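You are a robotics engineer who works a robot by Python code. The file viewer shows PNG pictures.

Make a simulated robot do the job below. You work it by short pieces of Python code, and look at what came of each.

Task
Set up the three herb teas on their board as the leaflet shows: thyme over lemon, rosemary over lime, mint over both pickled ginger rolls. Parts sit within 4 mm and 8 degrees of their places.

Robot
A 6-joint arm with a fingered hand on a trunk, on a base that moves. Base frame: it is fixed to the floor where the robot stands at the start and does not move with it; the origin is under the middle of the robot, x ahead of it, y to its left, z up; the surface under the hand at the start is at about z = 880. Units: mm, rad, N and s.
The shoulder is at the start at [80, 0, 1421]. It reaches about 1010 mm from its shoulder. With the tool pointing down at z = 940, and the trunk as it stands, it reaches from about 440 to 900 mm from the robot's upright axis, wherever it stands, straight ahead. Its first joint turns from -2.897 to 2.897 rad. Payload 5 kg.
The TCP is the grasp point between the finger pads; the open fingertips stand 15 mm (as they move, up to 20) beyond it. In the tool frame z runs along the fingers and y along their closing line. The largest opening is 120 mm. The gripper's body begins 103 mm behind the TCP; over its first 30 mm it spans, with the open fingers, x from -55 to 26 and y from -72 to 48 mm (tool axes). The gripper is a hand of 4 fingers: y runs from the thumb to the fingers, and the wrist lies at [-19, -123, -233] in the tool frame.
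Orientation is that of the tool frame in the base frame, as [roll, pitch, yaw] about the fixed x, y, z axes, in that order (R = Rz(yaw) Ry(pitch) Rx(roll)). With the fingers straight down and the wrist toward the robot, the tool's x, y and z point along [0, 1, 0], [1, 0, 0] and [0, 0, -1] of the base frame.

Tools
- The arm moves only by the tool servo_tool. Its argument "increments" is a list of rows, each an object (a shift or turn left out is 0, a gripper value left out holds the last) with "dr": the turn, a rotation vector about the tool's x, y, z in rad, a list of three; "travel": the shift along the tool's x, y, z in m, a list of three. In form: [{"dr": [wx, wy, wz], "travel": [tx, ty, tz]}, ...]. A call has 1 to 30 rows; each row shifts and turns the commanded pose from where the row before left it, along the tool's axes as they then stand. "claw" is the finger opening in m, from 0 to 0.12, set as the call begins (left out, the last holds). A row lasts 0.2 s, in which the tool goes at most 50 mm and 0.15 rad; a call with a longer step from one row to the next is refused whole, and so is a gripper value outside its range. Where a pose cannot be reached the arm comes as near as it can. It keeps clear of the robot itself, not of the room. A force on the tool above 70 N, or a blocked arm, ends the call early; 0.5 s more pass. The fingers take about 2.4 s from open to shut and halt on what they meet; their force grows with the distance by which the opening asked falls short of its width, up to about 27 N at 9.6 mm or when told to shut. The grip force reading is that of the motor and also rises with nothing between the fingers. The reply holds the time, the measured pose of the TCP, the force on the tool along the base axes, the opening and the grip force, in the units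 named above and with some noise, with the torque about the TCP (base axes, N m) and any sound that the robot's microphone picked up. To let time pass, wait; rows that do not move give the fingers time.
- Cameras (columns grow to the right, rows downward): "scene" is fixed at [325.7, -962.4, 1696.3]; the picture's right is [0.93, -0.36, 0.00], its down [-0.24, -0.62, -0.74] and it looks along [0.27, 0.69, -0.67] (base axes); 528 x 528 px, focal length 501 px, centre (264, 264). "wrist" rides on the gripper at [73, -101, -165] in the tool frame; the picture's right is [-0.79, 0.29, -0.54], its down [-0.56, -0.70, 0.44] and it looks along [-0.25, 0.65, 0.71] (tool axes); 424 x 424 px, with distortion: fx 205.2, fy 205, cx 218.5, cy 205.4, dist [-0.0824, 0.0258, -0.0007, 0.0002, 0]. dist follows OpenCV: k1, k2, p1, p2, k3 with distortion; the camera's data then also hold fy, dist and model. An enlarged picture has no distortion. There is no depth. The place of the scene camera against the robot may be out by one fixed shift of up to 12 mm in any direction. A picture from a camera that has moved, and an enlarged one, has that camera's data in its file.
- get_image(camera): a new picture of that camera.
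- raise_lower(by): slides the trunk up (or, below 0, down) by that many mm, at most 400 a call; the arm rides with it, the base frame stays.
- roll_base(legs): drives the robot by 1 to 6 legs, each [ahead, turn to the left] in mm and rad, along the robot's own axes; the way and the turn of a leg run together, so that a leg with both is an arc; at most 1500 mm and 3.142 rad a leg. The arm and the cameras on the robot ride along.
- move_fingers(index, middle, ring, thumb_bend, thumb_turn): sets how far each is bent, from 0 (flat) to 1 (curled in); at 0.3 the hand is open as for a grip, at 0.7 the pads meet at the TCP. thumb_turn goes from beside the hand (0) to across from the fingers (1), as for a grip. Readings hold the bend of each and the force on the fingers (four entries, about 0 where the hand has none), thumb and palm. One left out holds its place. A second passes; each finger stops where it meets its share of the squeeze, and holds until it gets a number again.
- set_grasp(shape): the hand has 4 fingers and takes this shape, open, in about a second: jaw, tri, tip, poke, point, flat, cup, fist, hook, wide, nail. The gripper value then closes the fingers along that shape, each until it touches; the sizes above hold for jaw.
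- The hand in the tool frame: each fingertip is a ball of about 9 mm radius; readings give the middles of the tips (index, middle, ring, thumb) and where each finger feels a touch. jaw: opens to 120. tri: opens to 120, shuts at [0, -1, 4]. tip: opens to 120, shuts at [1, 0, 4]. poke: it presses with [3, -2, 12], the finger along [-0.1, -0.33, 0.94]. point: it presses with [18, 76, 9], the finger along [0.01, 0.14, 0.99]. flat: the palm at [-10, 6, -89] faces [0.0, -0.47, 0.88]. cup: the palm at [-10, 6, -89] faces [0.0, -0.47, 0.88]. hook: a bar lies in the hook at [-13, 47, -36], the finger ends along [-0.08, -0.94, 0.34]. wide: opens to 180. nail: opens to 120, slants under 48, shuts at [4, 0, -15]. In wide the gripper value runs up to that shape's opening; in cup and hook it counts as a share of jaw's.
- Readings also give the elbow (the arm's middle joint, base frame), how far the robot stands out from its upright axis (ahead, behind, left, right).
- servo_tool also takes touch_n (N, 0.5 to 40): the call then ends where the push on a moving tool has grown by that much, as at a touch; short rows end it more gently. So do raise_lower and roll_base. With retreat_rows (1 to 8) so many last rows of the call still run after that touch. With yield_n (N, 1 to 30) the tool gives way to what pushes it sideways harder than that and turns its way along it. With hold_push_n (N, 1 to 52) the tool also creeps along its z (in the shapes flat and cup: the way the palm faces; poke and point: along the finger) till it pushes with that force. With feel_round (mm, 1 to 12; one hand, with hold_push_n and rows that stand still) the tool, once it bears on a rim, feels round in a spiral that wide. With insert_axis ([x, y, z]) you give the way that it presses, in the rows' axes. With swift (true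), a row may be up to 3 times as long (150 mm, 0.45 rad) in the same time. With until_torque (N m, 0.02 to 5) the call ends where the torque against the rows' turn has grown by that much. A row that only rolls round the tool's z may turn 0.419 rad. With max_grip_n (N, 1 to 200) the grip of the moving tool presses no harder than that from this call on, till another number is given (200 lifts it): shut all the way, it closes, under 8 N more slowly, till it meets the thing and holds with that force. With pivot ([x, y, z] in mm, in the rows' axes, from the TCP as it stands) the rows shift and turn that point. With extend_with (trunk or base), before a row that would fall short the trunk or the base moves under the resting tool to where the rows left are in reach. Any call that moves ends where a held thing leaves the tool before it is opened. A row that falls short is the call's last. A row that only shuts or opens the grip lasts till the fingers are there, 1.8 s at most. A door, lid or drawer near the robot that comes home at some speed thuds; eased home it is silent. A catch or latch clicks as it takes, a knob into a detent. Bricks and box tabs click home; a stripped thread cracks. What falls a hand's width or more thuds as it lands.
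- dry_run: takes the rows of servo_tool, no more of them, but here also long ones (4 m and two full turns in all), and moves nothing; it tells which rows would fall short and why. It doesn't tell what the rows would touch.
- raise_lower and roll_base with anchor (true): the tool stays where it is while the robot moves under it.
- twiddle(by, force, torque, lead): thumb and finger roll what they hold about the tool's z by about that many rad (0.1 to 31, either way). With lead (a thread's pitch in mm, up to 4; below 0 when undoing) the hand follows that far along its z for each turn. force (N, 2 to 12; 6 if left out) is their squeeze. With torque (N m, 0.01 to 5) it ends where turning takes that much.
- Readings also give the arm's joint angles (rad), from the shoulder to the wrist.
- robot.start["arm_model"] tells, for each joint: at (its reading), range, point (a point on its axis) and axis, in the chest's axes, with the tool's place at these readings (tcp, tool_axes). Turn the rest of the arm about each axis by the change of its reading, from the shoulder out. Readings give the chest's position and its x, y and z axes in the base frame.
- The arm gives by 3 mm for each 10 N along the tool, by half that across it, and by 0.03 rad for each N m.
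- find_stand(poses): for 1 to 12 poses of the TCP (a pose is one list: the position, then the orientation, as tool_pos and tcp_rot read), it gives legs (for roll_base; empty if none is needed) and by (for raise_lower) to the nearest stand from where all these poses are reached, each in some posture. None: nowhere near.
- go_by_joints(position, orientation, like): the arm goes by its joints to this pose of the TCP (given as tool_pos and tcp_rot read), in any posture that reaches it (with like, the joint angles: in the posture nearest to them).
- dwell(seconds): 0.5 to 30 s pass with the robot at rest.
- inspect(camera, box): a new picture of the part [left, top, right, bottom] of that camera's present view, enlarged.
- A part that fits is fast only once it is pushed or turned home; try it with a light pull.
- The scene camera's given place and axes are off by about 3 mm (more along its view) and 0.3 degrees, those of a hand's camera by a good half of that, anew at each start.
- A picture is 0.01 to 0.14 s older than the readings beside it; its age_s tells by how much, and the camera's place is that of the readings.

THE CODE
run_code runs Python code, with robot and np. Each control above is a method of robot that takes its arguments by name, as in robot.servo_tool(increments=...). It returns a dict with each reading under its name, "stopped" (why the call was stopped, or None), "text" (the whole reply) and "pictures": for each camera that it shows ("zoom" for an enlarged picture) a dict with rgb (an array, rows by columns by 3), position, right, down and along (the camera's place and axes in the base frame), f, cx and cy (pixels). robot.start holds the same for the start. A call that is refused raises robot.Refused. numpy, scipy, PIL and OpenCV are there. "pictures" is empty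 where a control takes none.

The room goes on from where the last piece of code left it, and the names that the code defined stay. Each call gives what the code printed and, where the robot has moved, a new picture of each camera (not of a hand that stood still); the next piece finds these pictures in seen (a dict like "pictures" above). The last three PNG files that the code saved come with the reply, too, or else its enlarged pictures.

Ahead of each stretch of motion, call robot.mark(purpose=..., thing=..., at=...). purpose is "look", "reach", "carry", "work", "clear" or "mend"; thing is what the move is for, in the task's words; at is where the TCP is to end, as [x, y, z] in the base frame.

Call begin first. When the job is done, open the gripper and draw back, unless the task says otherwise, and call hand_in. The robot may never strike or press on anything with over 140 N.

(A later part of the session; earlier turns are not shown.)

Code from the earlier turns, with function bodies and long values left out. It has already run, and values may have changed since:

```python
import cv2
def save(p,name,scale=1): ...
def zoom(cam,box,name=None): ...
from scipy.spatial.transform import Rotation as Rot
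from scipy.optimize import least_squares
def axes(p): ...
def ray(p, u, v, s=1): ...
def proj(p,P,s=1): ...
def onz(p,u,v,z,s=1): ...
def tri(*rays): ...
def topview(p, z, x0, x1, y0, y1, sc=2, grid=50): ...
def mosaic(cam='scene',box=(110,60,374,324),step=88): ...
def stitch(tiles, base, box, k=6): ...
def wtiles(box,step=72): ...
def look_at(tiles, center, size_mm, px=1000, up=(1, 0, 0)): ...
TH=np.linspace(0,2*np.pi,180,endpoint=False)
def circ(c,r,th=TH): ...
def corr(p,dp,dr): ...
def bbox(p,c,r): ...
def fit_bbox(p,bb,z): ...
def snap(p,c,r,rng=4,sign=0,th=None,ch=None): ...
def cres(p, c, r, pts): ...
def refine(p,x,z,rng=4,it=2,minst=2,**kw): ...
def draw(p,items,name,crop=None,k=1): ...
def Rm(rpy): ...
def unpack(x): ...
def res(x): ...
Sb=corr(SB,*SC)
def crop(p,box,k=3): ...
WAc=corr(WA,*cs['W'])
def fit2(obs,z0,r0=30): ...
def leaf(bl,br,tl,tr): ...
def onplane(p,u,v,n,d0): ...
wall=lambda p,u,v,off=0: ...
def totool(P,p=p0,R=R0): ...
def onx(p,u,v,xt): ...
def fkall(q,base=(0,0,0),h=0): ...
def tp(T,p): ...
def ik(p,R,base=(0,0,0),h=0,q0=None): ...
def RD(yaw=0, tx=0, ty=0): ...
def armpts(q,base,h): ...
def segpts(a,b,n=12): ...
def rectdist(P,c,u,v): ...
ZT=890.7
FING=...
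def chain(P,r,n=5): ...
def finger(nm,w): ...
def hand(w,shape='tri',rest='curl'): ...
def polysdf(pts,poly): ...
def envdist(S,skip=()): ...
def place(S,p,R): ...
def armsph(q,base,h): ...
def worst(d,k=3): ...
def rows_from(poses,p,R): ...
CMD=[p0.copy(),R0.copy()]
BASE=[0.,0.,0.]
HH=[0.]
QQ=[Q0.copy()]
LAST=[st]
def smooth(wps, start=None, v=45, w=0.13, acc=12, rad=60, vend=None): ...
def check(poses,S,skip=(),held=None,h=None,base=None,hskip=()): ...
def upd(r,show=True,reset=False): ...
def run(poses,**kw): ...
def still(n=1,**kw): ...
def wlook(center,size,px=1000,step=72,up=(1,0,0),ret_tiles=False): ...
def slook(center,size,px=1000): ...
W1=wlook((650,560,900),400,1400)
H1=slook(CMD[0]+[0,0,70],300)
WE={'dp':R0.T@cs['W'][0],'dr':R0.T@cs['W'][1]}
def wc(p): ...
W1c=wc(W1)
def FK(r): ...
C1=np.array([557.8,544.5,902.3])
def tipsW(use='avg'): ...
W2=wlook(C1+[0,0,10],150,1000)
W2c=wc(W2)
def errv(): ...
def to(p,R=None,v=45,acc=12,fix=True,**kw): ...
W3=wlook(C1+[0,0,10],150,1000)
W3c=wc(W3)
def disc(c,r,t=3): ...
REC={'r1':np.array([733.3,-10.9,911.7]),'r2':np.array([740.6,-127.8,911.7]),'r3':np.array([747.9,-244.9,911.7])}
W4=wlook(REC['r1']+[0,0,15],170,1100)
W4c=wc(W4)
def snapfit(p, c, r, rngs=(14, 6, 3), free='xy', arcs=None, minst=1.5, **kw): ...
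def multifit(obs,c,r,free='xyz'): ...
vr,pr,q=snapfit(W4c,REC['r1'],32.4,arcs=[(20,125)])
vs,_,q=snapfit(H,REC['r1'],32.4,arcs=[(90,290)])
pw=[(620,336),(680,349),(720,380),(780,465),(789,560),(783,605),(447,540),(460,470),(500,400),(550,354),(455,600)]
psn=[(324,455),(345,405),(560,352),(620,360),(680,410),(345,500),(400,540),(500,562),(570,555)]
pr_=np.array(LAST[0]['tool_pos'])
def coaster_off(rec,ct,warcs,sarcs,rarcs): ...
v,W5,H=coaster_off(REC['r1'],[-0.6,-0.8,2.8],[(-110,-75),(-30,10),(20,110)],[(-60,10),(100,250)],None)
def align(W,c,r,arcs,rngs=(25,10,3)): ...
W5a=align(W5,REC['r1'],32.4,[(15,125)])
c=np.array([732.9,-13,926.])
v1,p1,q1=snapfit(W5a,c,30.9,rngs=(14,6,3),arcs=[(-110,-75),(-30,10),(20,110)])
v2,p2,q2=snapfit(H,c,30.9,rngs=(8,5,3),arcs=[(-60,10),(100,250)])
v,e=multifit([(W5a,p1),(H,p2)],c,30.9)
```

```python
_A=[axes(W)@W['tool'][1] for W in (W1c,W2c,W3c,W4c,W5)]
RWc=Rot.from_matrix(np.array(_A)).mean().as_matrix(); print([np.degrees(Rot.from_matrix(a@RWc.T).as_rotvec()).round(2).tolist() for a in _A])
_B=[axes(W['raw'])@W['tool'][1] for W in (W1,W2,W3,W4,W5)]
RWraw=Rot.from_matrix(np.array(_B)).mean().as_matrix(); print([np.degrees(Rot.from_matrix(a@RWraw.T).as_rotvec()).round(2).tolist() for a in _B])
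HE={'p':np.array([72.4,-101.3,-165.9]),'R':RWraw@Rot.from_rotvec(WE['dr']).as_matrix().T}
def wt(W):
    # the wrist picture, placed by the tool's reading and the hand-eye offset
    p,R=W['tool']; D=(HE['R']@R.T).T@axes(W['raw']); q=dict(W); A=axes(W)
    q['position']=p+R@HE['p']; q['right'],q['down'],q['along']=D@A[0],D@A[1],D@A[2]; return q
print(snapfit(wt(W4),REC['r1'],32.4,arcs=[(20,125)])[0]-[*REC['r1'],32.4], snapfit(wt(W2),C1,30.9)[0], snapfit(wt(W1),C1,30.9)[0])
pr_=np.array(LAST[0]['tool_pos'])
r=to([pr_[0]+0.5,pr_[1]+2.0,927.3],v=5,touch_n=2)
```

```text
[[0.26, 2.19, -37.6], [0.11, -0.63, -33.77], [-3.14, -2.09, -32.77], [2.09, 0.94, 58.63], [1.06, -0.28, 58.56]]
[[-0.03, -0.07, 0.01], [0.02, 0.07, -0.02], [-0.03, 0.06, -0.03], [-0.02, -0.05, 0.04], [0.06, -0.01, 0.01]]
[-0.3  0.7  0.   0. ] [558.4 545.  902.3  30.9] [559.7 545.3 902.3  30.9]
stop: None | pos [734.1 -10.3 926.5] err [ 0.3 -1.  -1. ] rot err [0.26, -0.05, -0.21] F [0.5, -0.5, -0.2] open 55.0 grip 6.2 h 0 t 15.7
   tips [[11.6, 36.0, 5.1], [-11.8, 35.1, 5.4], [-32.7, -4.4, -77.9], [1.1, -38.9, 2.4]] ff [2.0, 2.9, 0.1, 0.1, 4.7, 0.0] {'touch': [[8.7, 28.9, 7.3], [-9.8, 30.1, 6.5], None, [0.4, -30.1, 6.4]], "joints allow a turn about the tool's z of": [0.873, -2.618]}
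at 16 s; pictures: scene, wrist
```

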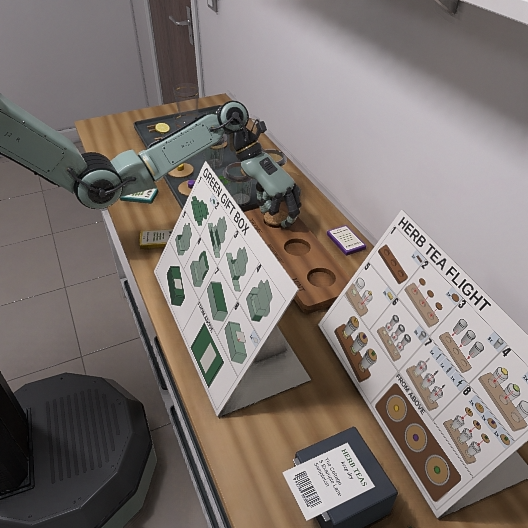

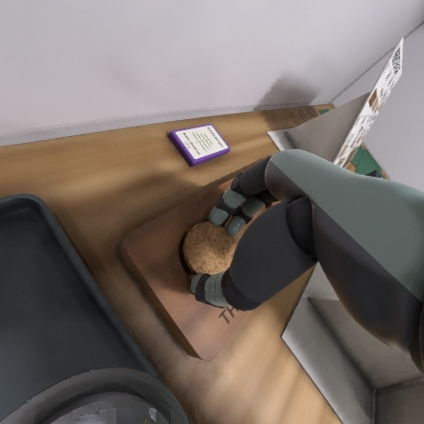

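```python
robot.mark(purpose='clear',thing='cork coaster',at=[734,-10,927])
r=still(1,claw=0.072)
W6=wt(wlook(REC['r1'],130,900)); save(W6,'a.png'); H=slook(REC['r1'],130,900); save(H,'b.png')
```

```text
stop: None | pos [734.  -10.3 926.7] err [ 0.2 -1.  -0.8] rot err [0.26, -0.05, -0.21] F [0.1, -0.9, 0.1] open 71.3 grip 0.0 h 0 t 17.2
   tips [[11.4, 44.8, 4.8], [-12.3, 44.8, 4.4], [-33.1, -8.1, -67.3], [0.2, -46.7, 3.2]] ff [0.0, 0.0, 0.0, 0.0, 0.0, 0.1] {'mean force': [0.14, -0.04, -0.13], "joints allow a turn about the tool's z of": [0.873, -2.618]}
at 17 s; pictures: scene, wrist, a.png, b.png
```

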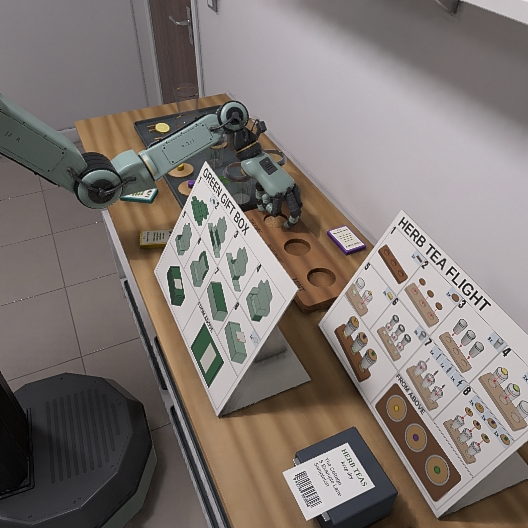

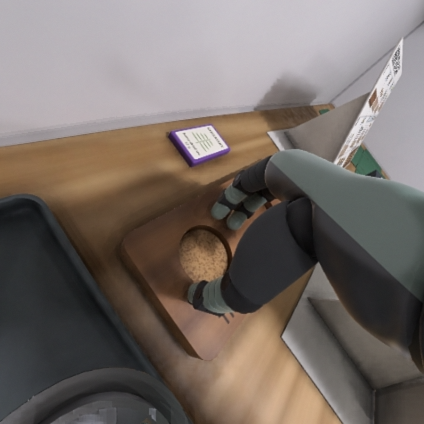

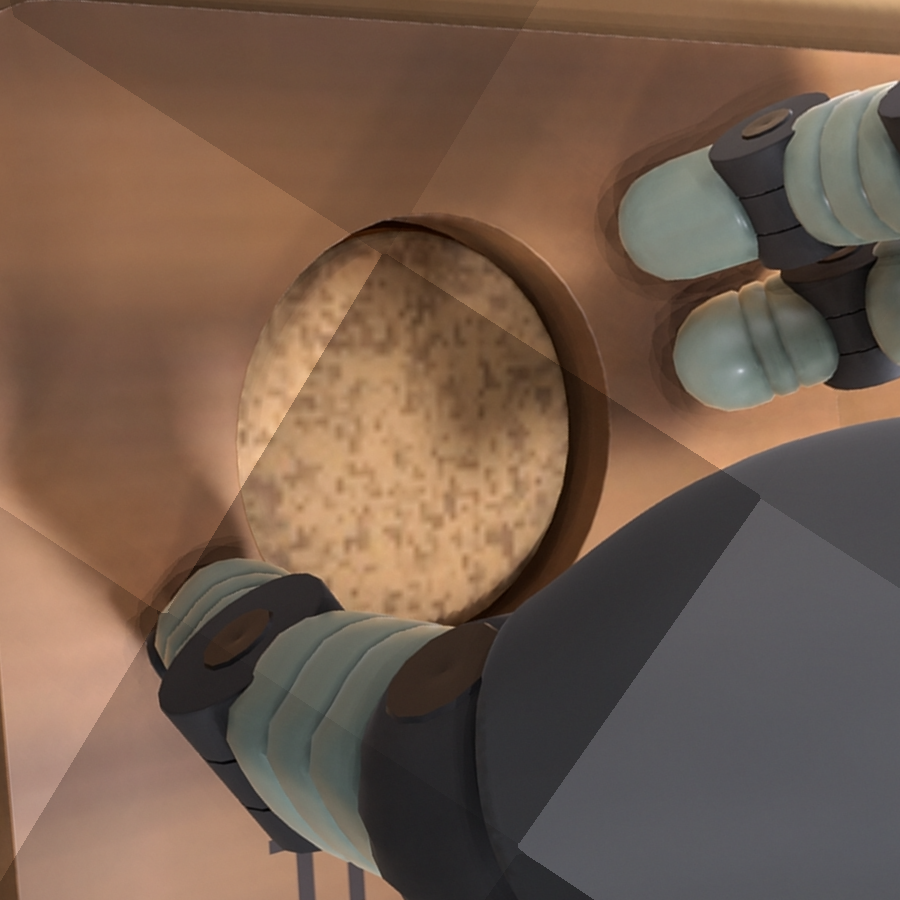

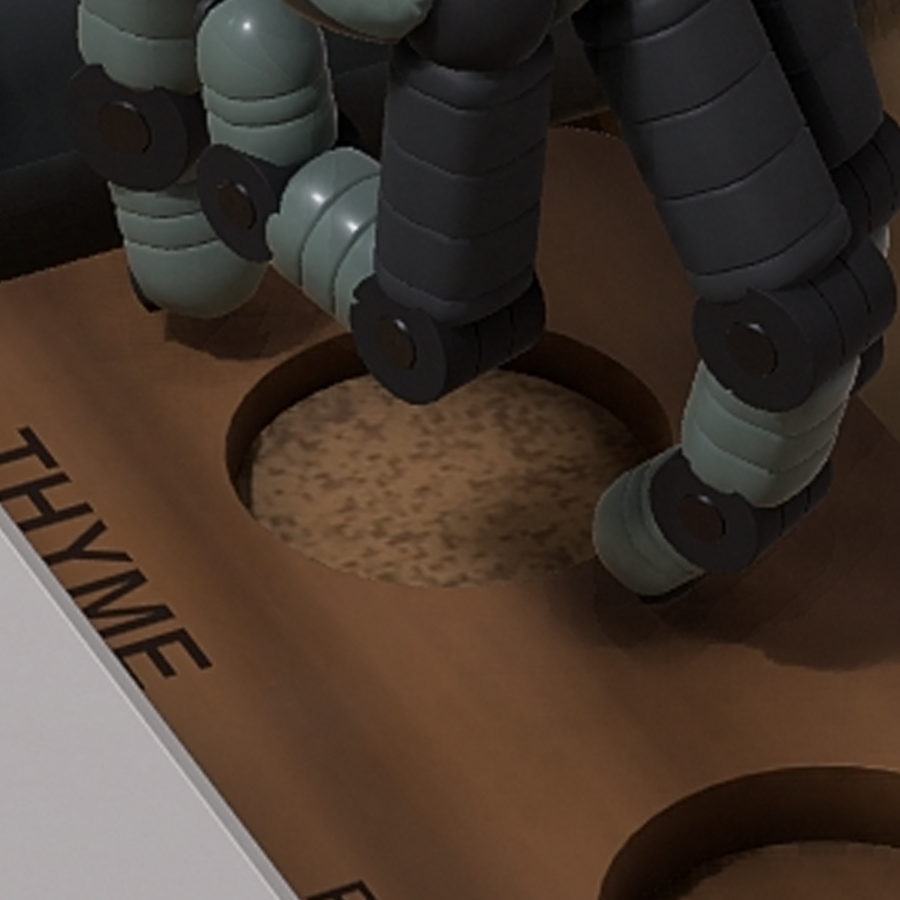

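```python
F78={'index':[[13,30,-88],[12,51,-43],[11,53,-13],[11,48.3,4.7]],'middle':[[-13,36,-95],[-12,68,-46],[-12,59.5,-11.5],[-11.8,48.2,4.7]],
     'ring':[[-41,32,-97],[-38,60,-48],[-37,57,-17],[-36,48,0]],'thumb':[[5,-37,-100],[1,-50,-64],[0,-54,-24.5],[0,-48.3,4.2]]}
CURL={'ring':[[-41,32,-97],[-37,28,-41],[-34,-6,-47],[-33,-8,-66]],'middle':[[-13,36,-95],[-12,32,-36],[-12,-4,-42],[-12,-6,-62]]}
def finger(nm,w):
    P,r=FING[nm]
    if w=='curl': P=np.array(CURL[nm],float)
    elif w=='flat':
        m=P[0]; d=np.array([0,.88,.47]); P=np.array([m,m+d*56,m+d*88,m+d*110])
    else:
        t=(120-w)/42.; Pn=P+t*(np.array(F78[nm])-P)
        if w<78: Pn[:,2]=np.array(F78[nm])[:,2]; Pn[:,0]=np.array(F78[nm])[:,0]
        P=Pn
    return chain(P,r)
def drawsph(p,S,name):
    im=p['rgb'].copy(); uv=proj(p,S[:,:3]); dep=(S[:,:3]-p['position'])@axes(p)[2]
    m=np.zeros(im.shape[:2],np.uint8)
    for (u,v),r_,d in zip(uv,S[:,3],dep): cv2.circle(m,(int(u),int(v)),int(r_*p['f']/d),255,-1)
    cn,_=cv2.findContours(m,cv2.RETR_LIST,cv2.CHAIN_APPROX_NONE); cv2.drawContours(im,cn,-1,(255,0,0),1); save(im,name)
def pose(): return np.array(LAST[0]['tool_pos']),Rm(LAST[0]['tcp_rot'])
H=slook(CMD[0]+[-40,40,130],400,1200); drawsph(H,np.vstack([place(hand(71),*pose()),armsph(QQ[0],BASE,HH[0])]),'a.png')
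H=slook(np.array([480,50,1120.]),600,1200); drawsph(H,np.vstack([place(hand(71),*pose()),armsph(QQ[0],BASE,HH[0])]),'b.png')
drawsph(H1,place(hand(78),*W1['tool']),'c.png')
```

```text
at 17 s; pictures: a.png, b.png, c.png
```

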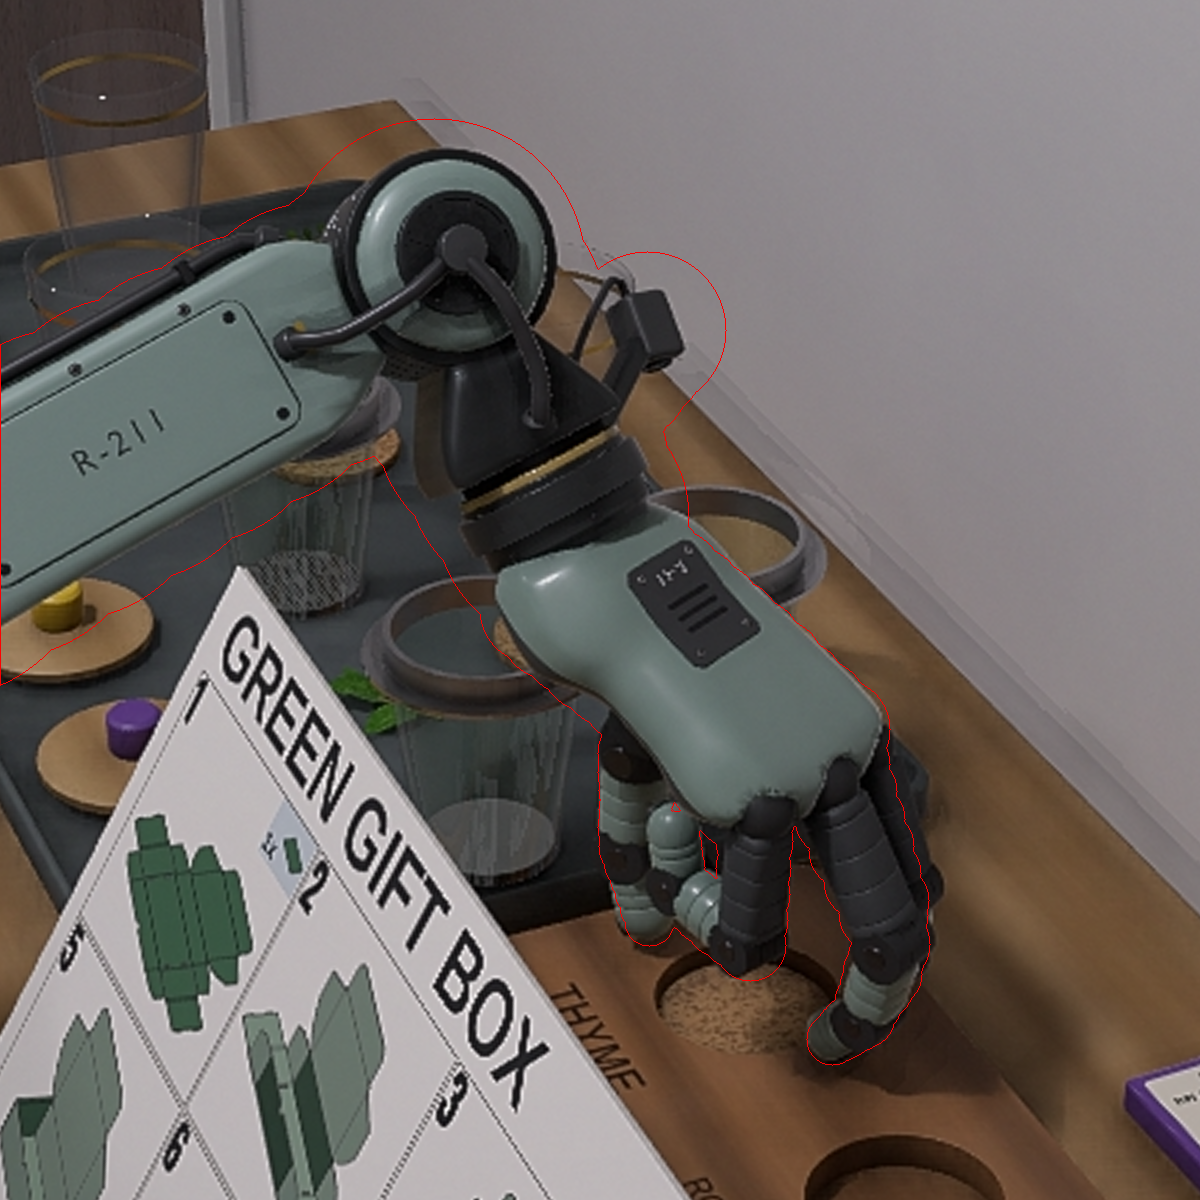

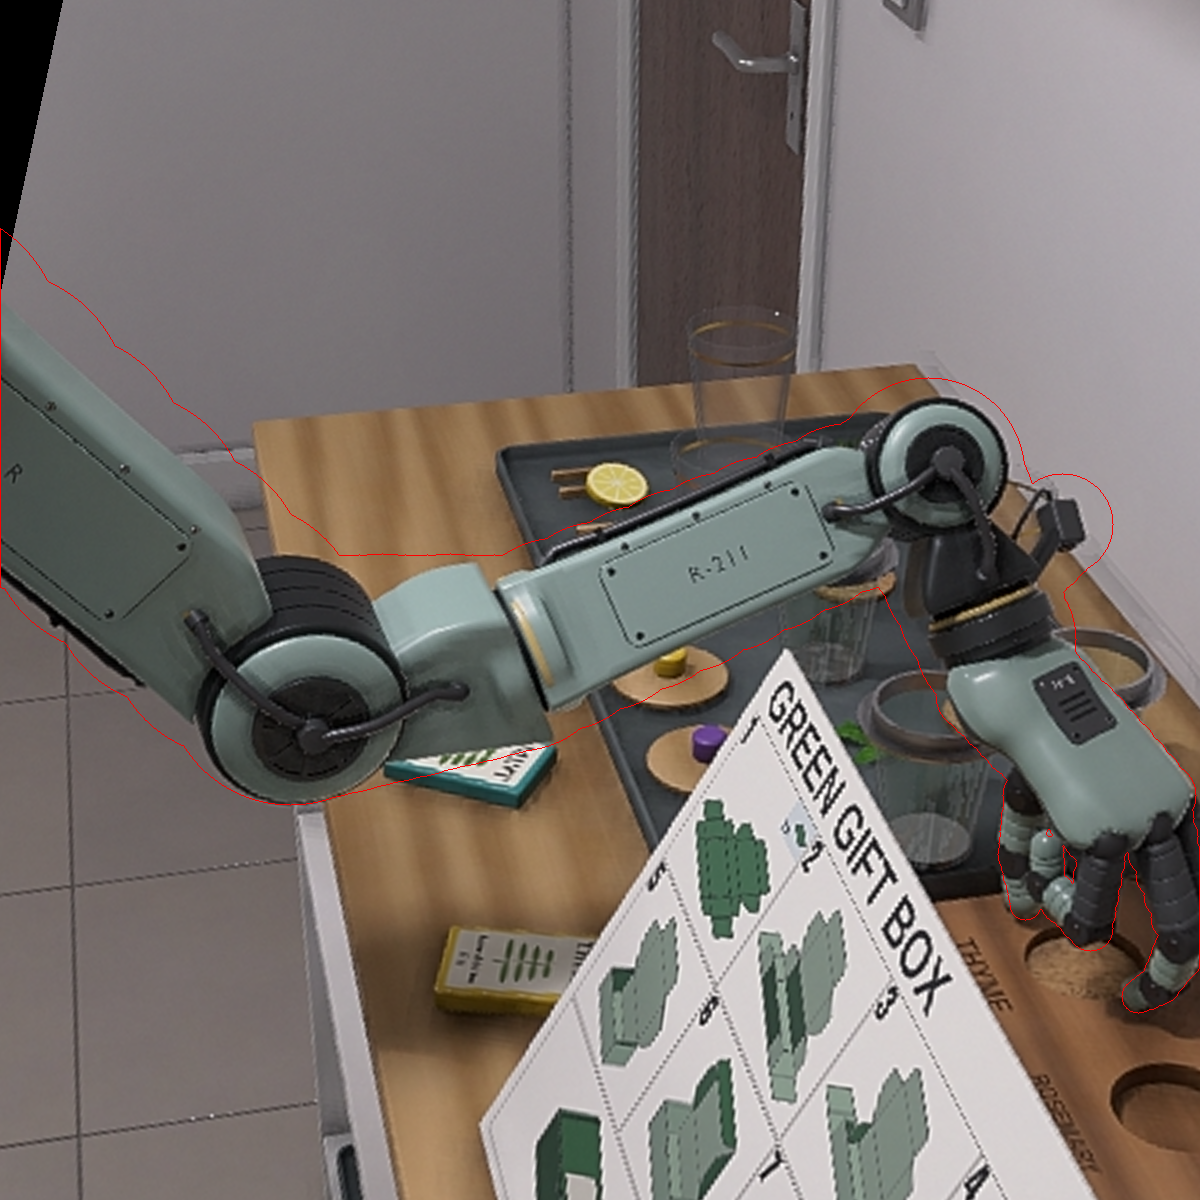

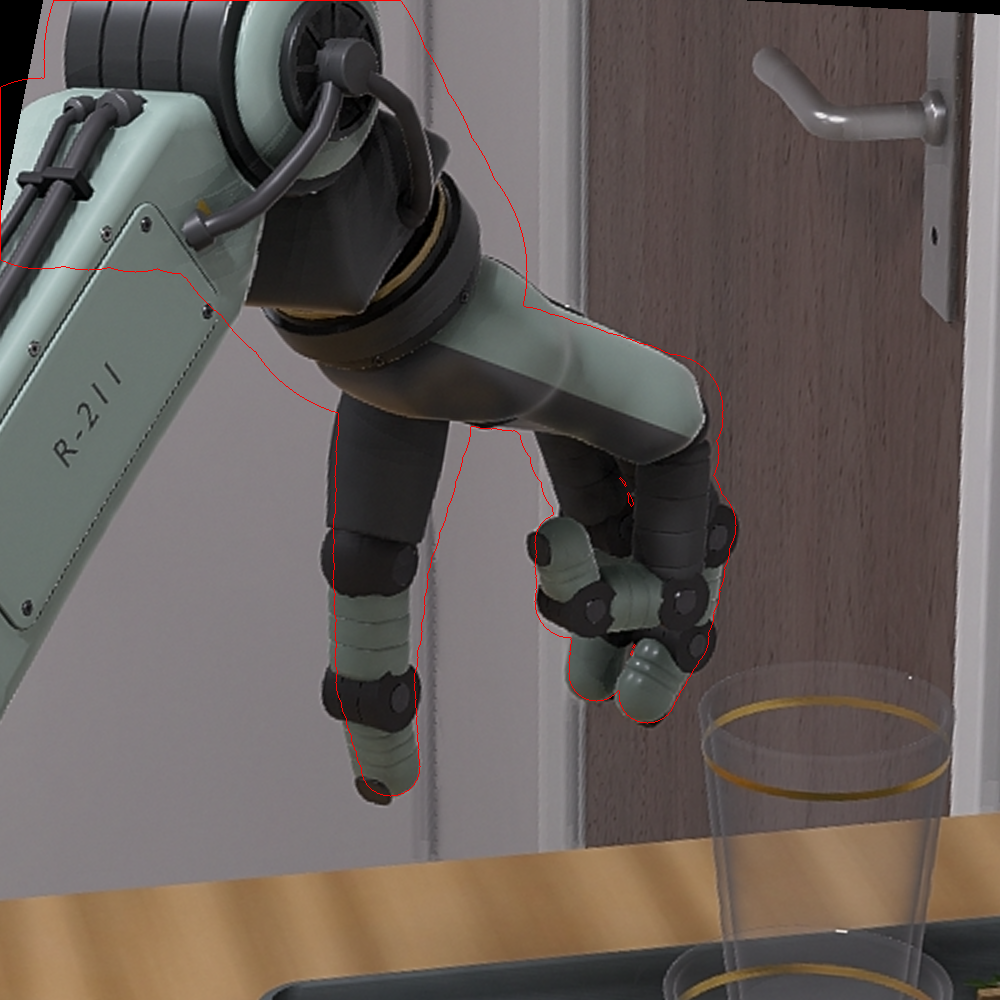

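```python
F78['thumb']=[[5,-41,-100],[1,-54,-64],[0,-57,-24.5],[0,-48.3,4.2]]
CO={'c3':np.array([765.8,265.2,895.9]),'c2':np.array([719.9,455.3,895.9])}
HS={w:hand(w) for w in (56,72)}
for nm,c in CO.items():
    print(nm)
    for yaw in (range(-10,46,5) if nm=='c3' else list(range(-35,-5,5))+list(range(55,91,5))):
        row=[]
        for ty in (0,-2,2):
            R=RD(yaw,0,ty); p=np.array([c[0],c[1],ZT+14])
            d0={}
            for w in HS:
                e=envdist(place(HS[w],p,R)); d0={k:min(v,d0.get(k,1e9)) for k,v in e.items()}
            d=dict(d0)
            for dz in (10,20,30,45,60,75,90):
                e=envdist(place(HS[72],p+[0,0,dz],R)); d={k:min(v,d.get(k,1e9)) for k,v in e.items()}
            row.append((worst(d0,2),worst(d,1)[0][1]))
        R=RD(yaw); q3=[round(float(q[3]),2) if e<0.5 else None for q,e in (ik(p,R,BASE,h) for h in (0,140))]
        print(yaw,row,q3)
```

```text
c3
-10 [([('iC', -9.8), ('iA', 18.6)], -9.8), ([('iC', -6.9), ('g3', 16.1)], -6.9), ([('iC', -12.4), ('iA', 20.5)], -12.4)] [1.07, None]
-5 [([('iC', -7.8), ('g3', 19.2)], -7.8), ([('iC', -4.9), ('g3', 15.4)], -4.9), ([('iC', -10.6), ('g3', 23.0)], -10.6)] [1.09, 0.35]
0 [([('iC', -5.1), ('g3', 18.1)], -5.1), ([('iC', -2.3), ('g3', 14.5)], -2.3), ([('iC', -7.9), ('g3', 21.7)], -7.9)] [1.11, 0.43]
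5 [([('iC', -2.0), ('g3', 16.7)], -2.0), ([('iC', 0.8), ('g3', 13.1)], 0.8), ([('iC', -4.6), ('g3', 20.2)], -4.6)] [1.12, 0.47]
10 [([('iC', 1.6), ('g3', 14.5)], 1.6), ([('iC', 4.2), ('g3', 11.1)], 3.8), ([('iC', -0.9), ('g3', 18.0)], -0.9)] [1.13, 0.49]
15 [([('iC', 5.4), ('g3', 12.4)], 3.6), ([('iC', 7.9), ('g3', 9.0)], 5.4), ([('iC', 3.1), ('g3', 15.8)], 2.0)] [1.13, 0.49]
20 [([('iC', 7.9), ('g3', 10.4)], 4.5), ([('g3', 7.1), ('iC', 9.9)], 6.1), ([('iC', 6.0), ('g3', 13.8)], 2.8)] [1.12, 0.47]
25 [([('iC', 7.4), ('g3', 8.6)], 4.5), ([('g3', 5.5), ('iC', 9.4)], 4.7), ([('iC', 5.6), ('g3', 11.8)], 2.9)] [1.11, 0.42]
30 [([('g3', 7.0), ('iC', 7.3)], 2.8), ([('g3', 4.1), ('iC', 9.3)], 1.3), ([('iC', 5.5), ('g3', 10.1)], 3.1)] [1.09, 0.34]
35 [([('g3', 4.9), ('iC', 7.6)], -1.3), ([('g3', 2.9), ('iC', 9.4)], -2.7), ([('iC', 5.9), ('g3', 6.4)], 0.0)] [1.06, None]
40 [([('g3', 1.2), ('iC', 8.2)], -5.2), ([('g3', -0.1), ('iC', 10.0)], -6.5), ([('g3', 2.6), ('iC', 6.7)], -3.9)] [1.03, None]
45 [([('g3', -2.2), ('iC', 9.3)], -8.6), ([('g3', -3.5), ('iC', 10.9)], -9.8), ([('g3', -1.0), ('iC', 7.9)], -7.5)] [0.99, None]
c2
-35 [([('g2', 0.5), ('g3', 7.2)], 0.5), ([('g2', 2.4), ('g3', 8.2)], 1.8), ([('g2', -1.7), ('g3', 6.2)], -1.7)] [None, None]
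-30 [([('g2', 0.9), ('g3', 10.5)], 0.9), ([('g2', 2.8), ('g3', 11.7)], 2.8), ([('g2', -0.9), ('g3', 9.4)], -0.9)] [None, None]
-25 [([('g2', 1.7), ('g3', 14.7)], 1.7), ([('g2', 3.5), ('g3', 16.0)], 3.5), ([('g2', -0.0), ('g3', 13.3)], -0.2)] [None, None]
-20 [([('g2', 0.8), ('g3', 16.3)], -2.5), ([('g2', 2.8), ('g3', 17.8)], -0.6), ([('g2', -1.2), ('g3', 14.9)], -4.5)] [None, None]
-15 [([('g2', -3.7), ('g3', 14.8)], -6.6), ([('g2', -1.8), ('g3', 16.7)], -4.9), ([('g2', -5.5), ('g3', 13.0)], -8.4)] [None, None]
-10 [([('g2', -7.7), ('g3', 13.8)], -10.3), ([('g2', -6.0), ('g3', 16.1)], -8.8), ([('g2', -9.3), ('g3', 11.7)], -11.7)] [0.45, None]
55 [([('g2', 3.3), ('iA', 4.7)], 3.3), ([('g2', -0.2), ('iA', 5.6)], -0.2), ([('iA', 3.9), ('g2', 6.6)], 3.9)] [0.61, None]
60 [([('iA', 3.0), ('g2', 5.6)], 3.0), ([('g2', 2.0), ('iA', 3.6)], 2.0), ([('iA', 2.6), ('g2', 9.3)], 2.6)] [0.53, None]
65 [([('iA', 2.2), ('g2', 8.2)], 2.2), ([('iA', 2.4), ('g2', 4.4)], 2.4), ([('iA', 2.0), ('g3', 9.8)], 2.0)] [0.38, None]
70 [([('iA', 2.1), ('g2', 11.0)], 2.1), ([('iA', 2.0), ('g2', 7.1)], 2.0), ([('iA', 2.3), ('g3', 8.7)], 2.3)] [None, None]
75 [([('iA', 2.8), ('g3', 11.4)], 2.8), ([('iA', 2.3), ('g2', 9.9)], 2.3), ([('iA', 3.4), ('g3', 8.3)], 3.4)] [None, None]
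80 [([('iA', 4.3), ('g3', 10.8)], 4.3), ([('iA', 3.5), ('g2', 12.9)], 3.5), ([('iA', 5.2), ('g3', 8.3)], 5.2)] [None, None]
85 [([('iA', 6.5), ('g3', 10.6)], 6.5), ([('iA', 5.4), ('g3', 13.0)], 5.4), ([('iA', 7.7), ('g3', 8.4)], 7.7)] [None, None]
90 [([('iA', 9.3), ('g3', 10.9)], 9.3), ([('iA', 7.8), ('g3', 13.0)], 7.8), ([('g3', 8.9), ('iA', 10.8)], 8.9)] [None, None]
at 17 s; pictures: none, as the robot has not moved
```

```python
c=CO['c3']; R3=RD(19,0,-1.5)
robot.mark(purpose='reach',thing='cork coaster',at=[766,265,905])
wps=[(np.array([734,-11,1050.]),RD(-55)),(np.array([c[0]-1.5,c[1]+2,1055.]),R3),(np.array([c[0]-1.5,c[1]+2,1010.]),R3)]
ps=smooth(wps,rad=45); ok,dm=check(ps,hand(72))
if ok and dm>10: r=run(ps)
W7=wt(wlook(c+[0,0,40],300,1200)); 
v,_,q=snapfit(W7,c,30.9); print(v,q)
drawsph(W7,place(hand(71),*pose()),'a.png')
```

```text
rows 18 ikerr 0.0 q3min 1.33 q5max 1.79 dq 0.09 [('g3', 12.4), ('iB', 42.3), ('iC', 51.7), ('iA', 57.5)]
stop: None | pos [ 765.6  266.6 1007.2] err [ 1.3 -0.6 -2.8] rot err [0.29, -0.12, -0.02] F [-0.1, 0.9, -0.5] open 71.5 grip 0.1 h 0 t 21.2
   tips [[11.4, 44.8, 4.8], [-12.3, 44.8, 4.4], [-32.8, -8.5, -66.2], [0.2, -46.7, 3.2]] ff [0.0, 0.0, 0.0, 0.0, 0.1, 0.0] {"joints allow a turn about the tool's z of": [1.396, -1.222]}
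[765.9 266.9 895.9  30.9] (121, 180, 0.51)
Traceback (most recent call last):
  File "code34", line 9, in <module>
    drawsph(W7,place(hand(71),*pose()),'a.png')
    ~~~~~~~^^^^^^^^^^^^^^^^^^^^^^^^^^^^^^^^^^^^
  File "code32", line 18, in drawsph
    for (u,v),r_,d in zip(uv,S[:,3],dep): cv2.circle(m,(int(u),int(v)),int(r_*p['f']/d),255,-1)
                                          ~~~~~~~~~~^^^^^^^^^^^^^^^^^^^^^^^^^^^^^^^^^^^^^^^^^^^
cv2.error: OpenCV(4.12.0) /io/opencv/modules/imgproc/src/drawing.cpp:1912: error: (-215:Assertion failed) radius >= 0 && thickness <= MAX_THICKNESS && 0 <= shift && shift <= XY_SHIFT in function 'circle'
at 21 s; pictures: scene, wrist, 224_zoom.png, 225_zoom.png, 226_zoom.png
```

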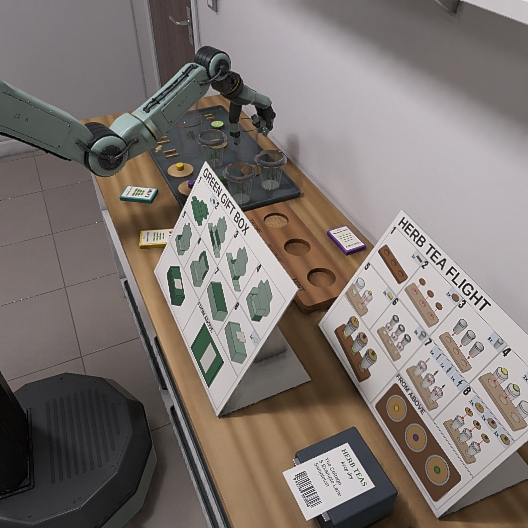

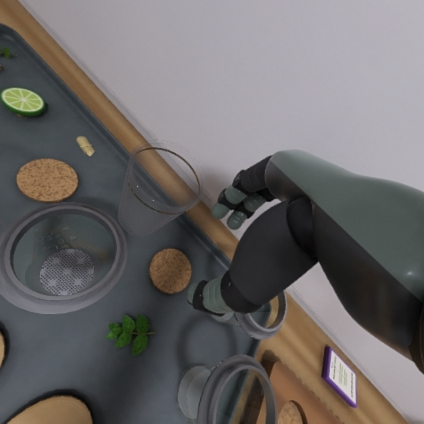

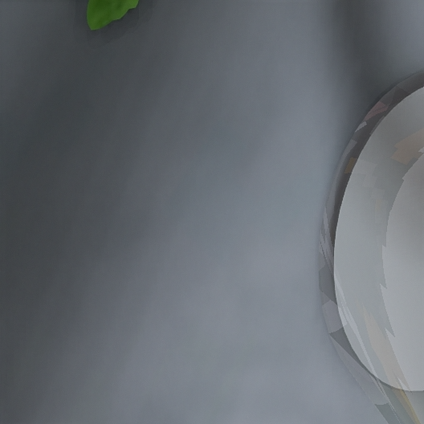

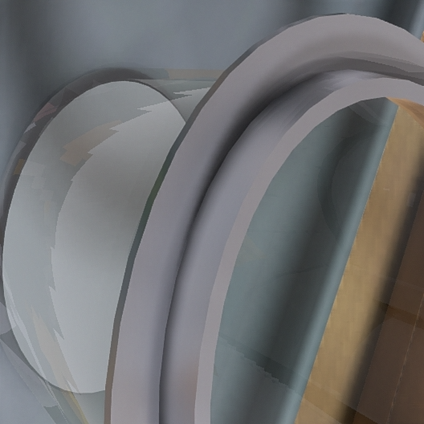

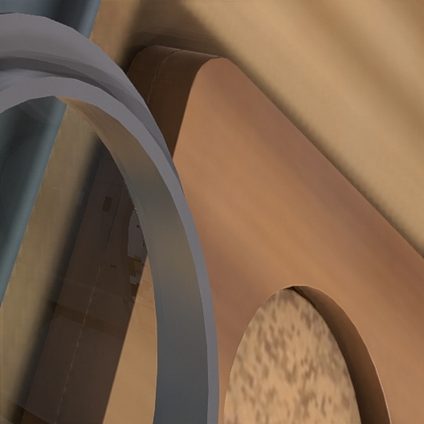

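```python
W7w=wt(wlook((735,330,930),420,1400))
for nm,cc,rr in (('g3 rim',[782.6,353.2,1012],42),('g3 bot',[782.8,353.4,890.6],25.3),('iA',[673.6,346.1,987.3],36.9),('c2',CO['c2'],30.9),('c3',CO['c3'],30.9)):
    print(nm,cc,snapfit(W7w,cc,rr,rngs=(8,4,3),minst=0.8))if 0 else print(nm,cc,*snapfit(W7w,cc,rr,rngs=(8,4,3),minst=0.8)[::2])
draw(W7w,[([782.6,353.2,1012],42),([782.8,353.4,890.6],25.3),([673.6,346.1,987.3],36.9),([790.7,173.8,977],45),(CO['c2'],30.9),(CO['c3'],30.9)],'a.png')
H=slook(CMD[0]+[0,0,20],260); drawsph(H,place(hand(71),*pose()),'b.png')
```

```text
g3 rim [782.6, 353.2, 1012] [ 780.9  354.  1012.    42. ] (98, 180, 0.6)
g3 bot [782.8, 353.4, 890.6] [783.5 354.3 890.6  25.3] (123, 180, 0.67)
iA [673.6, 346.1, 987.3] [674.1 346.9 987.3  36.9] (121, 180, 0.61)
c2 [719.9 455.3 895.9] [720.5 454.9 895.9  30.9] (134, 180, 0.58)
c3 [765.8 265.2 895.9] [765.9 266.9 895.9  30.9] (132, 180, 0.5)
at 21 s; pictures: a.png, b.png
```

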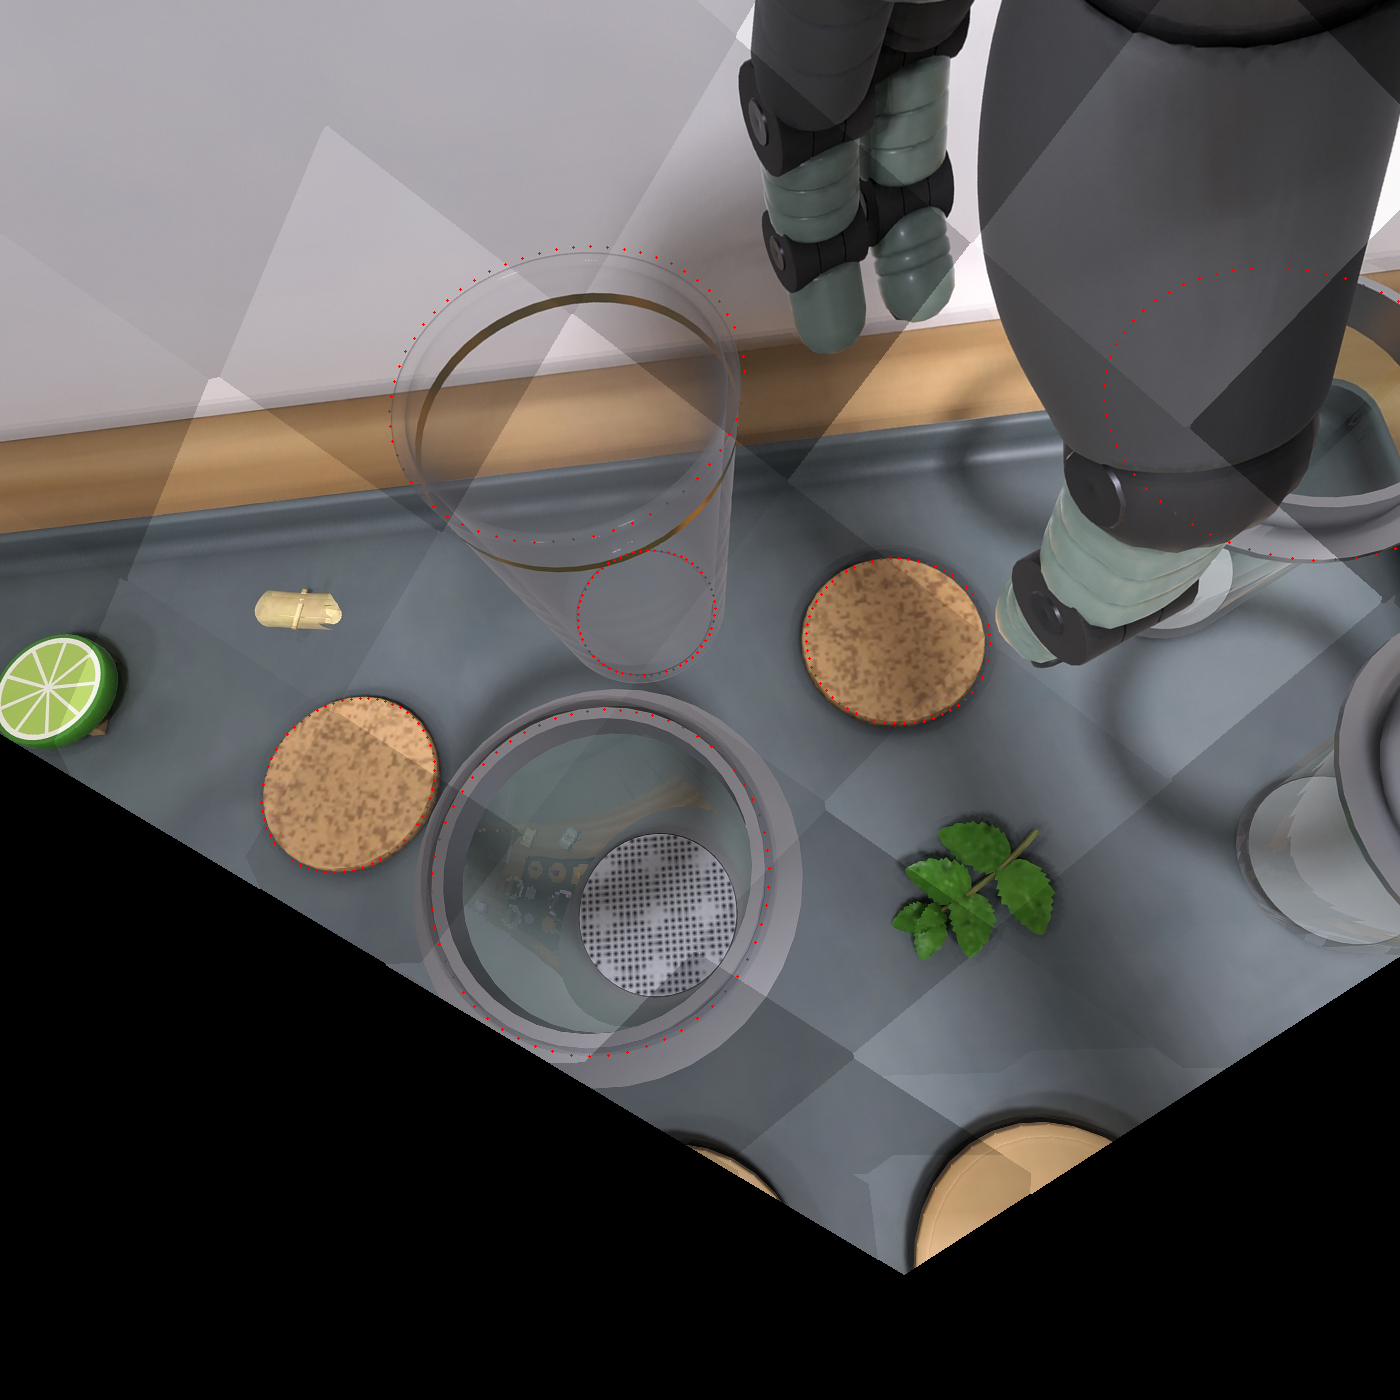

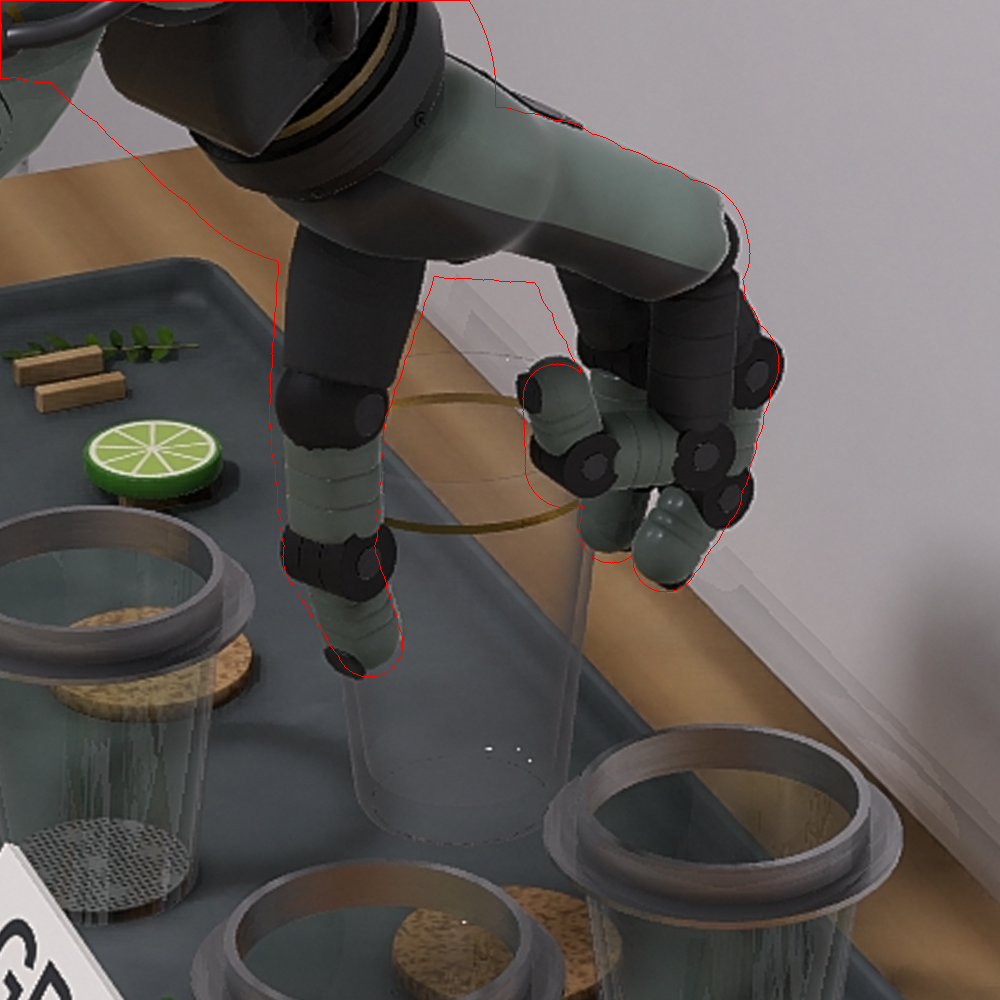

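```python
for v_ in (424,432,442,455): print([onz(W7w,860,v_,z) for z in (891,905)])
print('rim tri',tri(ray(Sb,1143,778),ray(WAc,1210,255)))
tg=np.array([765.8,266.2,926.])
ps=smooth([(tg-np.array([0.8,-1.2,-1.0]),R3)],v=14,acc=7); ok,dm=check([(p+np.array([0.8,-1.2,-1.0]),R) for p,R in ps],hand(71))
if ok and dm>3: r=run(ps)
W8=wt(wlook(CO['c3']+[0,0,20],200,1100)); v,_,q=snapfit(W8,CO['c3'],30.9); print(v,q)
draw(W8,[(v[:3],30.9)],'a.png')
H=slook(CMD[0]+[0,0,50],260); drawsph(H,place(hand(71),*pose()),'b.png')
print(worst(envdist(place(hand(71),*pose()))))
```

```text
[array([858.7, 271.6, 891. ]), array([848. , 273.3, 905. ])]
[array([855. , 271.8, 891. ]), array([844.5, 273.5, 905. ])]
[array([850.4, 272.1, 891. ]), array([840.1, 273.7, 905. ])]
[array([844.5, 272.5, 891. ]), array([834.5, 274.1, 905. ])]
rim tri (array([849. ,  97.9, 908.3]), [2.3, 2.3])
rows 8 ikerr 0.0 q3min 1.17 q5max 1.36 dq 0.03 [('iC', 6.3), ('g3', 8.2), ('iA', 44.2), ('iB', 55.8)]
stop: None | pos [765.  265.2 924.2] err [ 0.  -2.2 -2.8] rot err [0.27, -0.06, -0.13] F [0.1, 0.0, 0.6] open 71.5 grip 0.1 h 0 t 23.1
   tips [[11.4, 44.8, 4.8], [-12.3, 44.8, 4.4], [-32.8, -8.5, -66.2], [0.2, -46.7, 3.2]] ff [0.0, 0.0, 0.1, 0.0, 0.0, 0.0] {"joints allow a turn about the tool's z of": [1.222, -1.047]}
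[765.8 266.  895.9  30.9] (116, 180, 0.79)
[('iC', 5.8), ('g3', 9.5), ('iA', 44.6)]
at 23 s; pictures: scene, wrist, a.png, b.png
```

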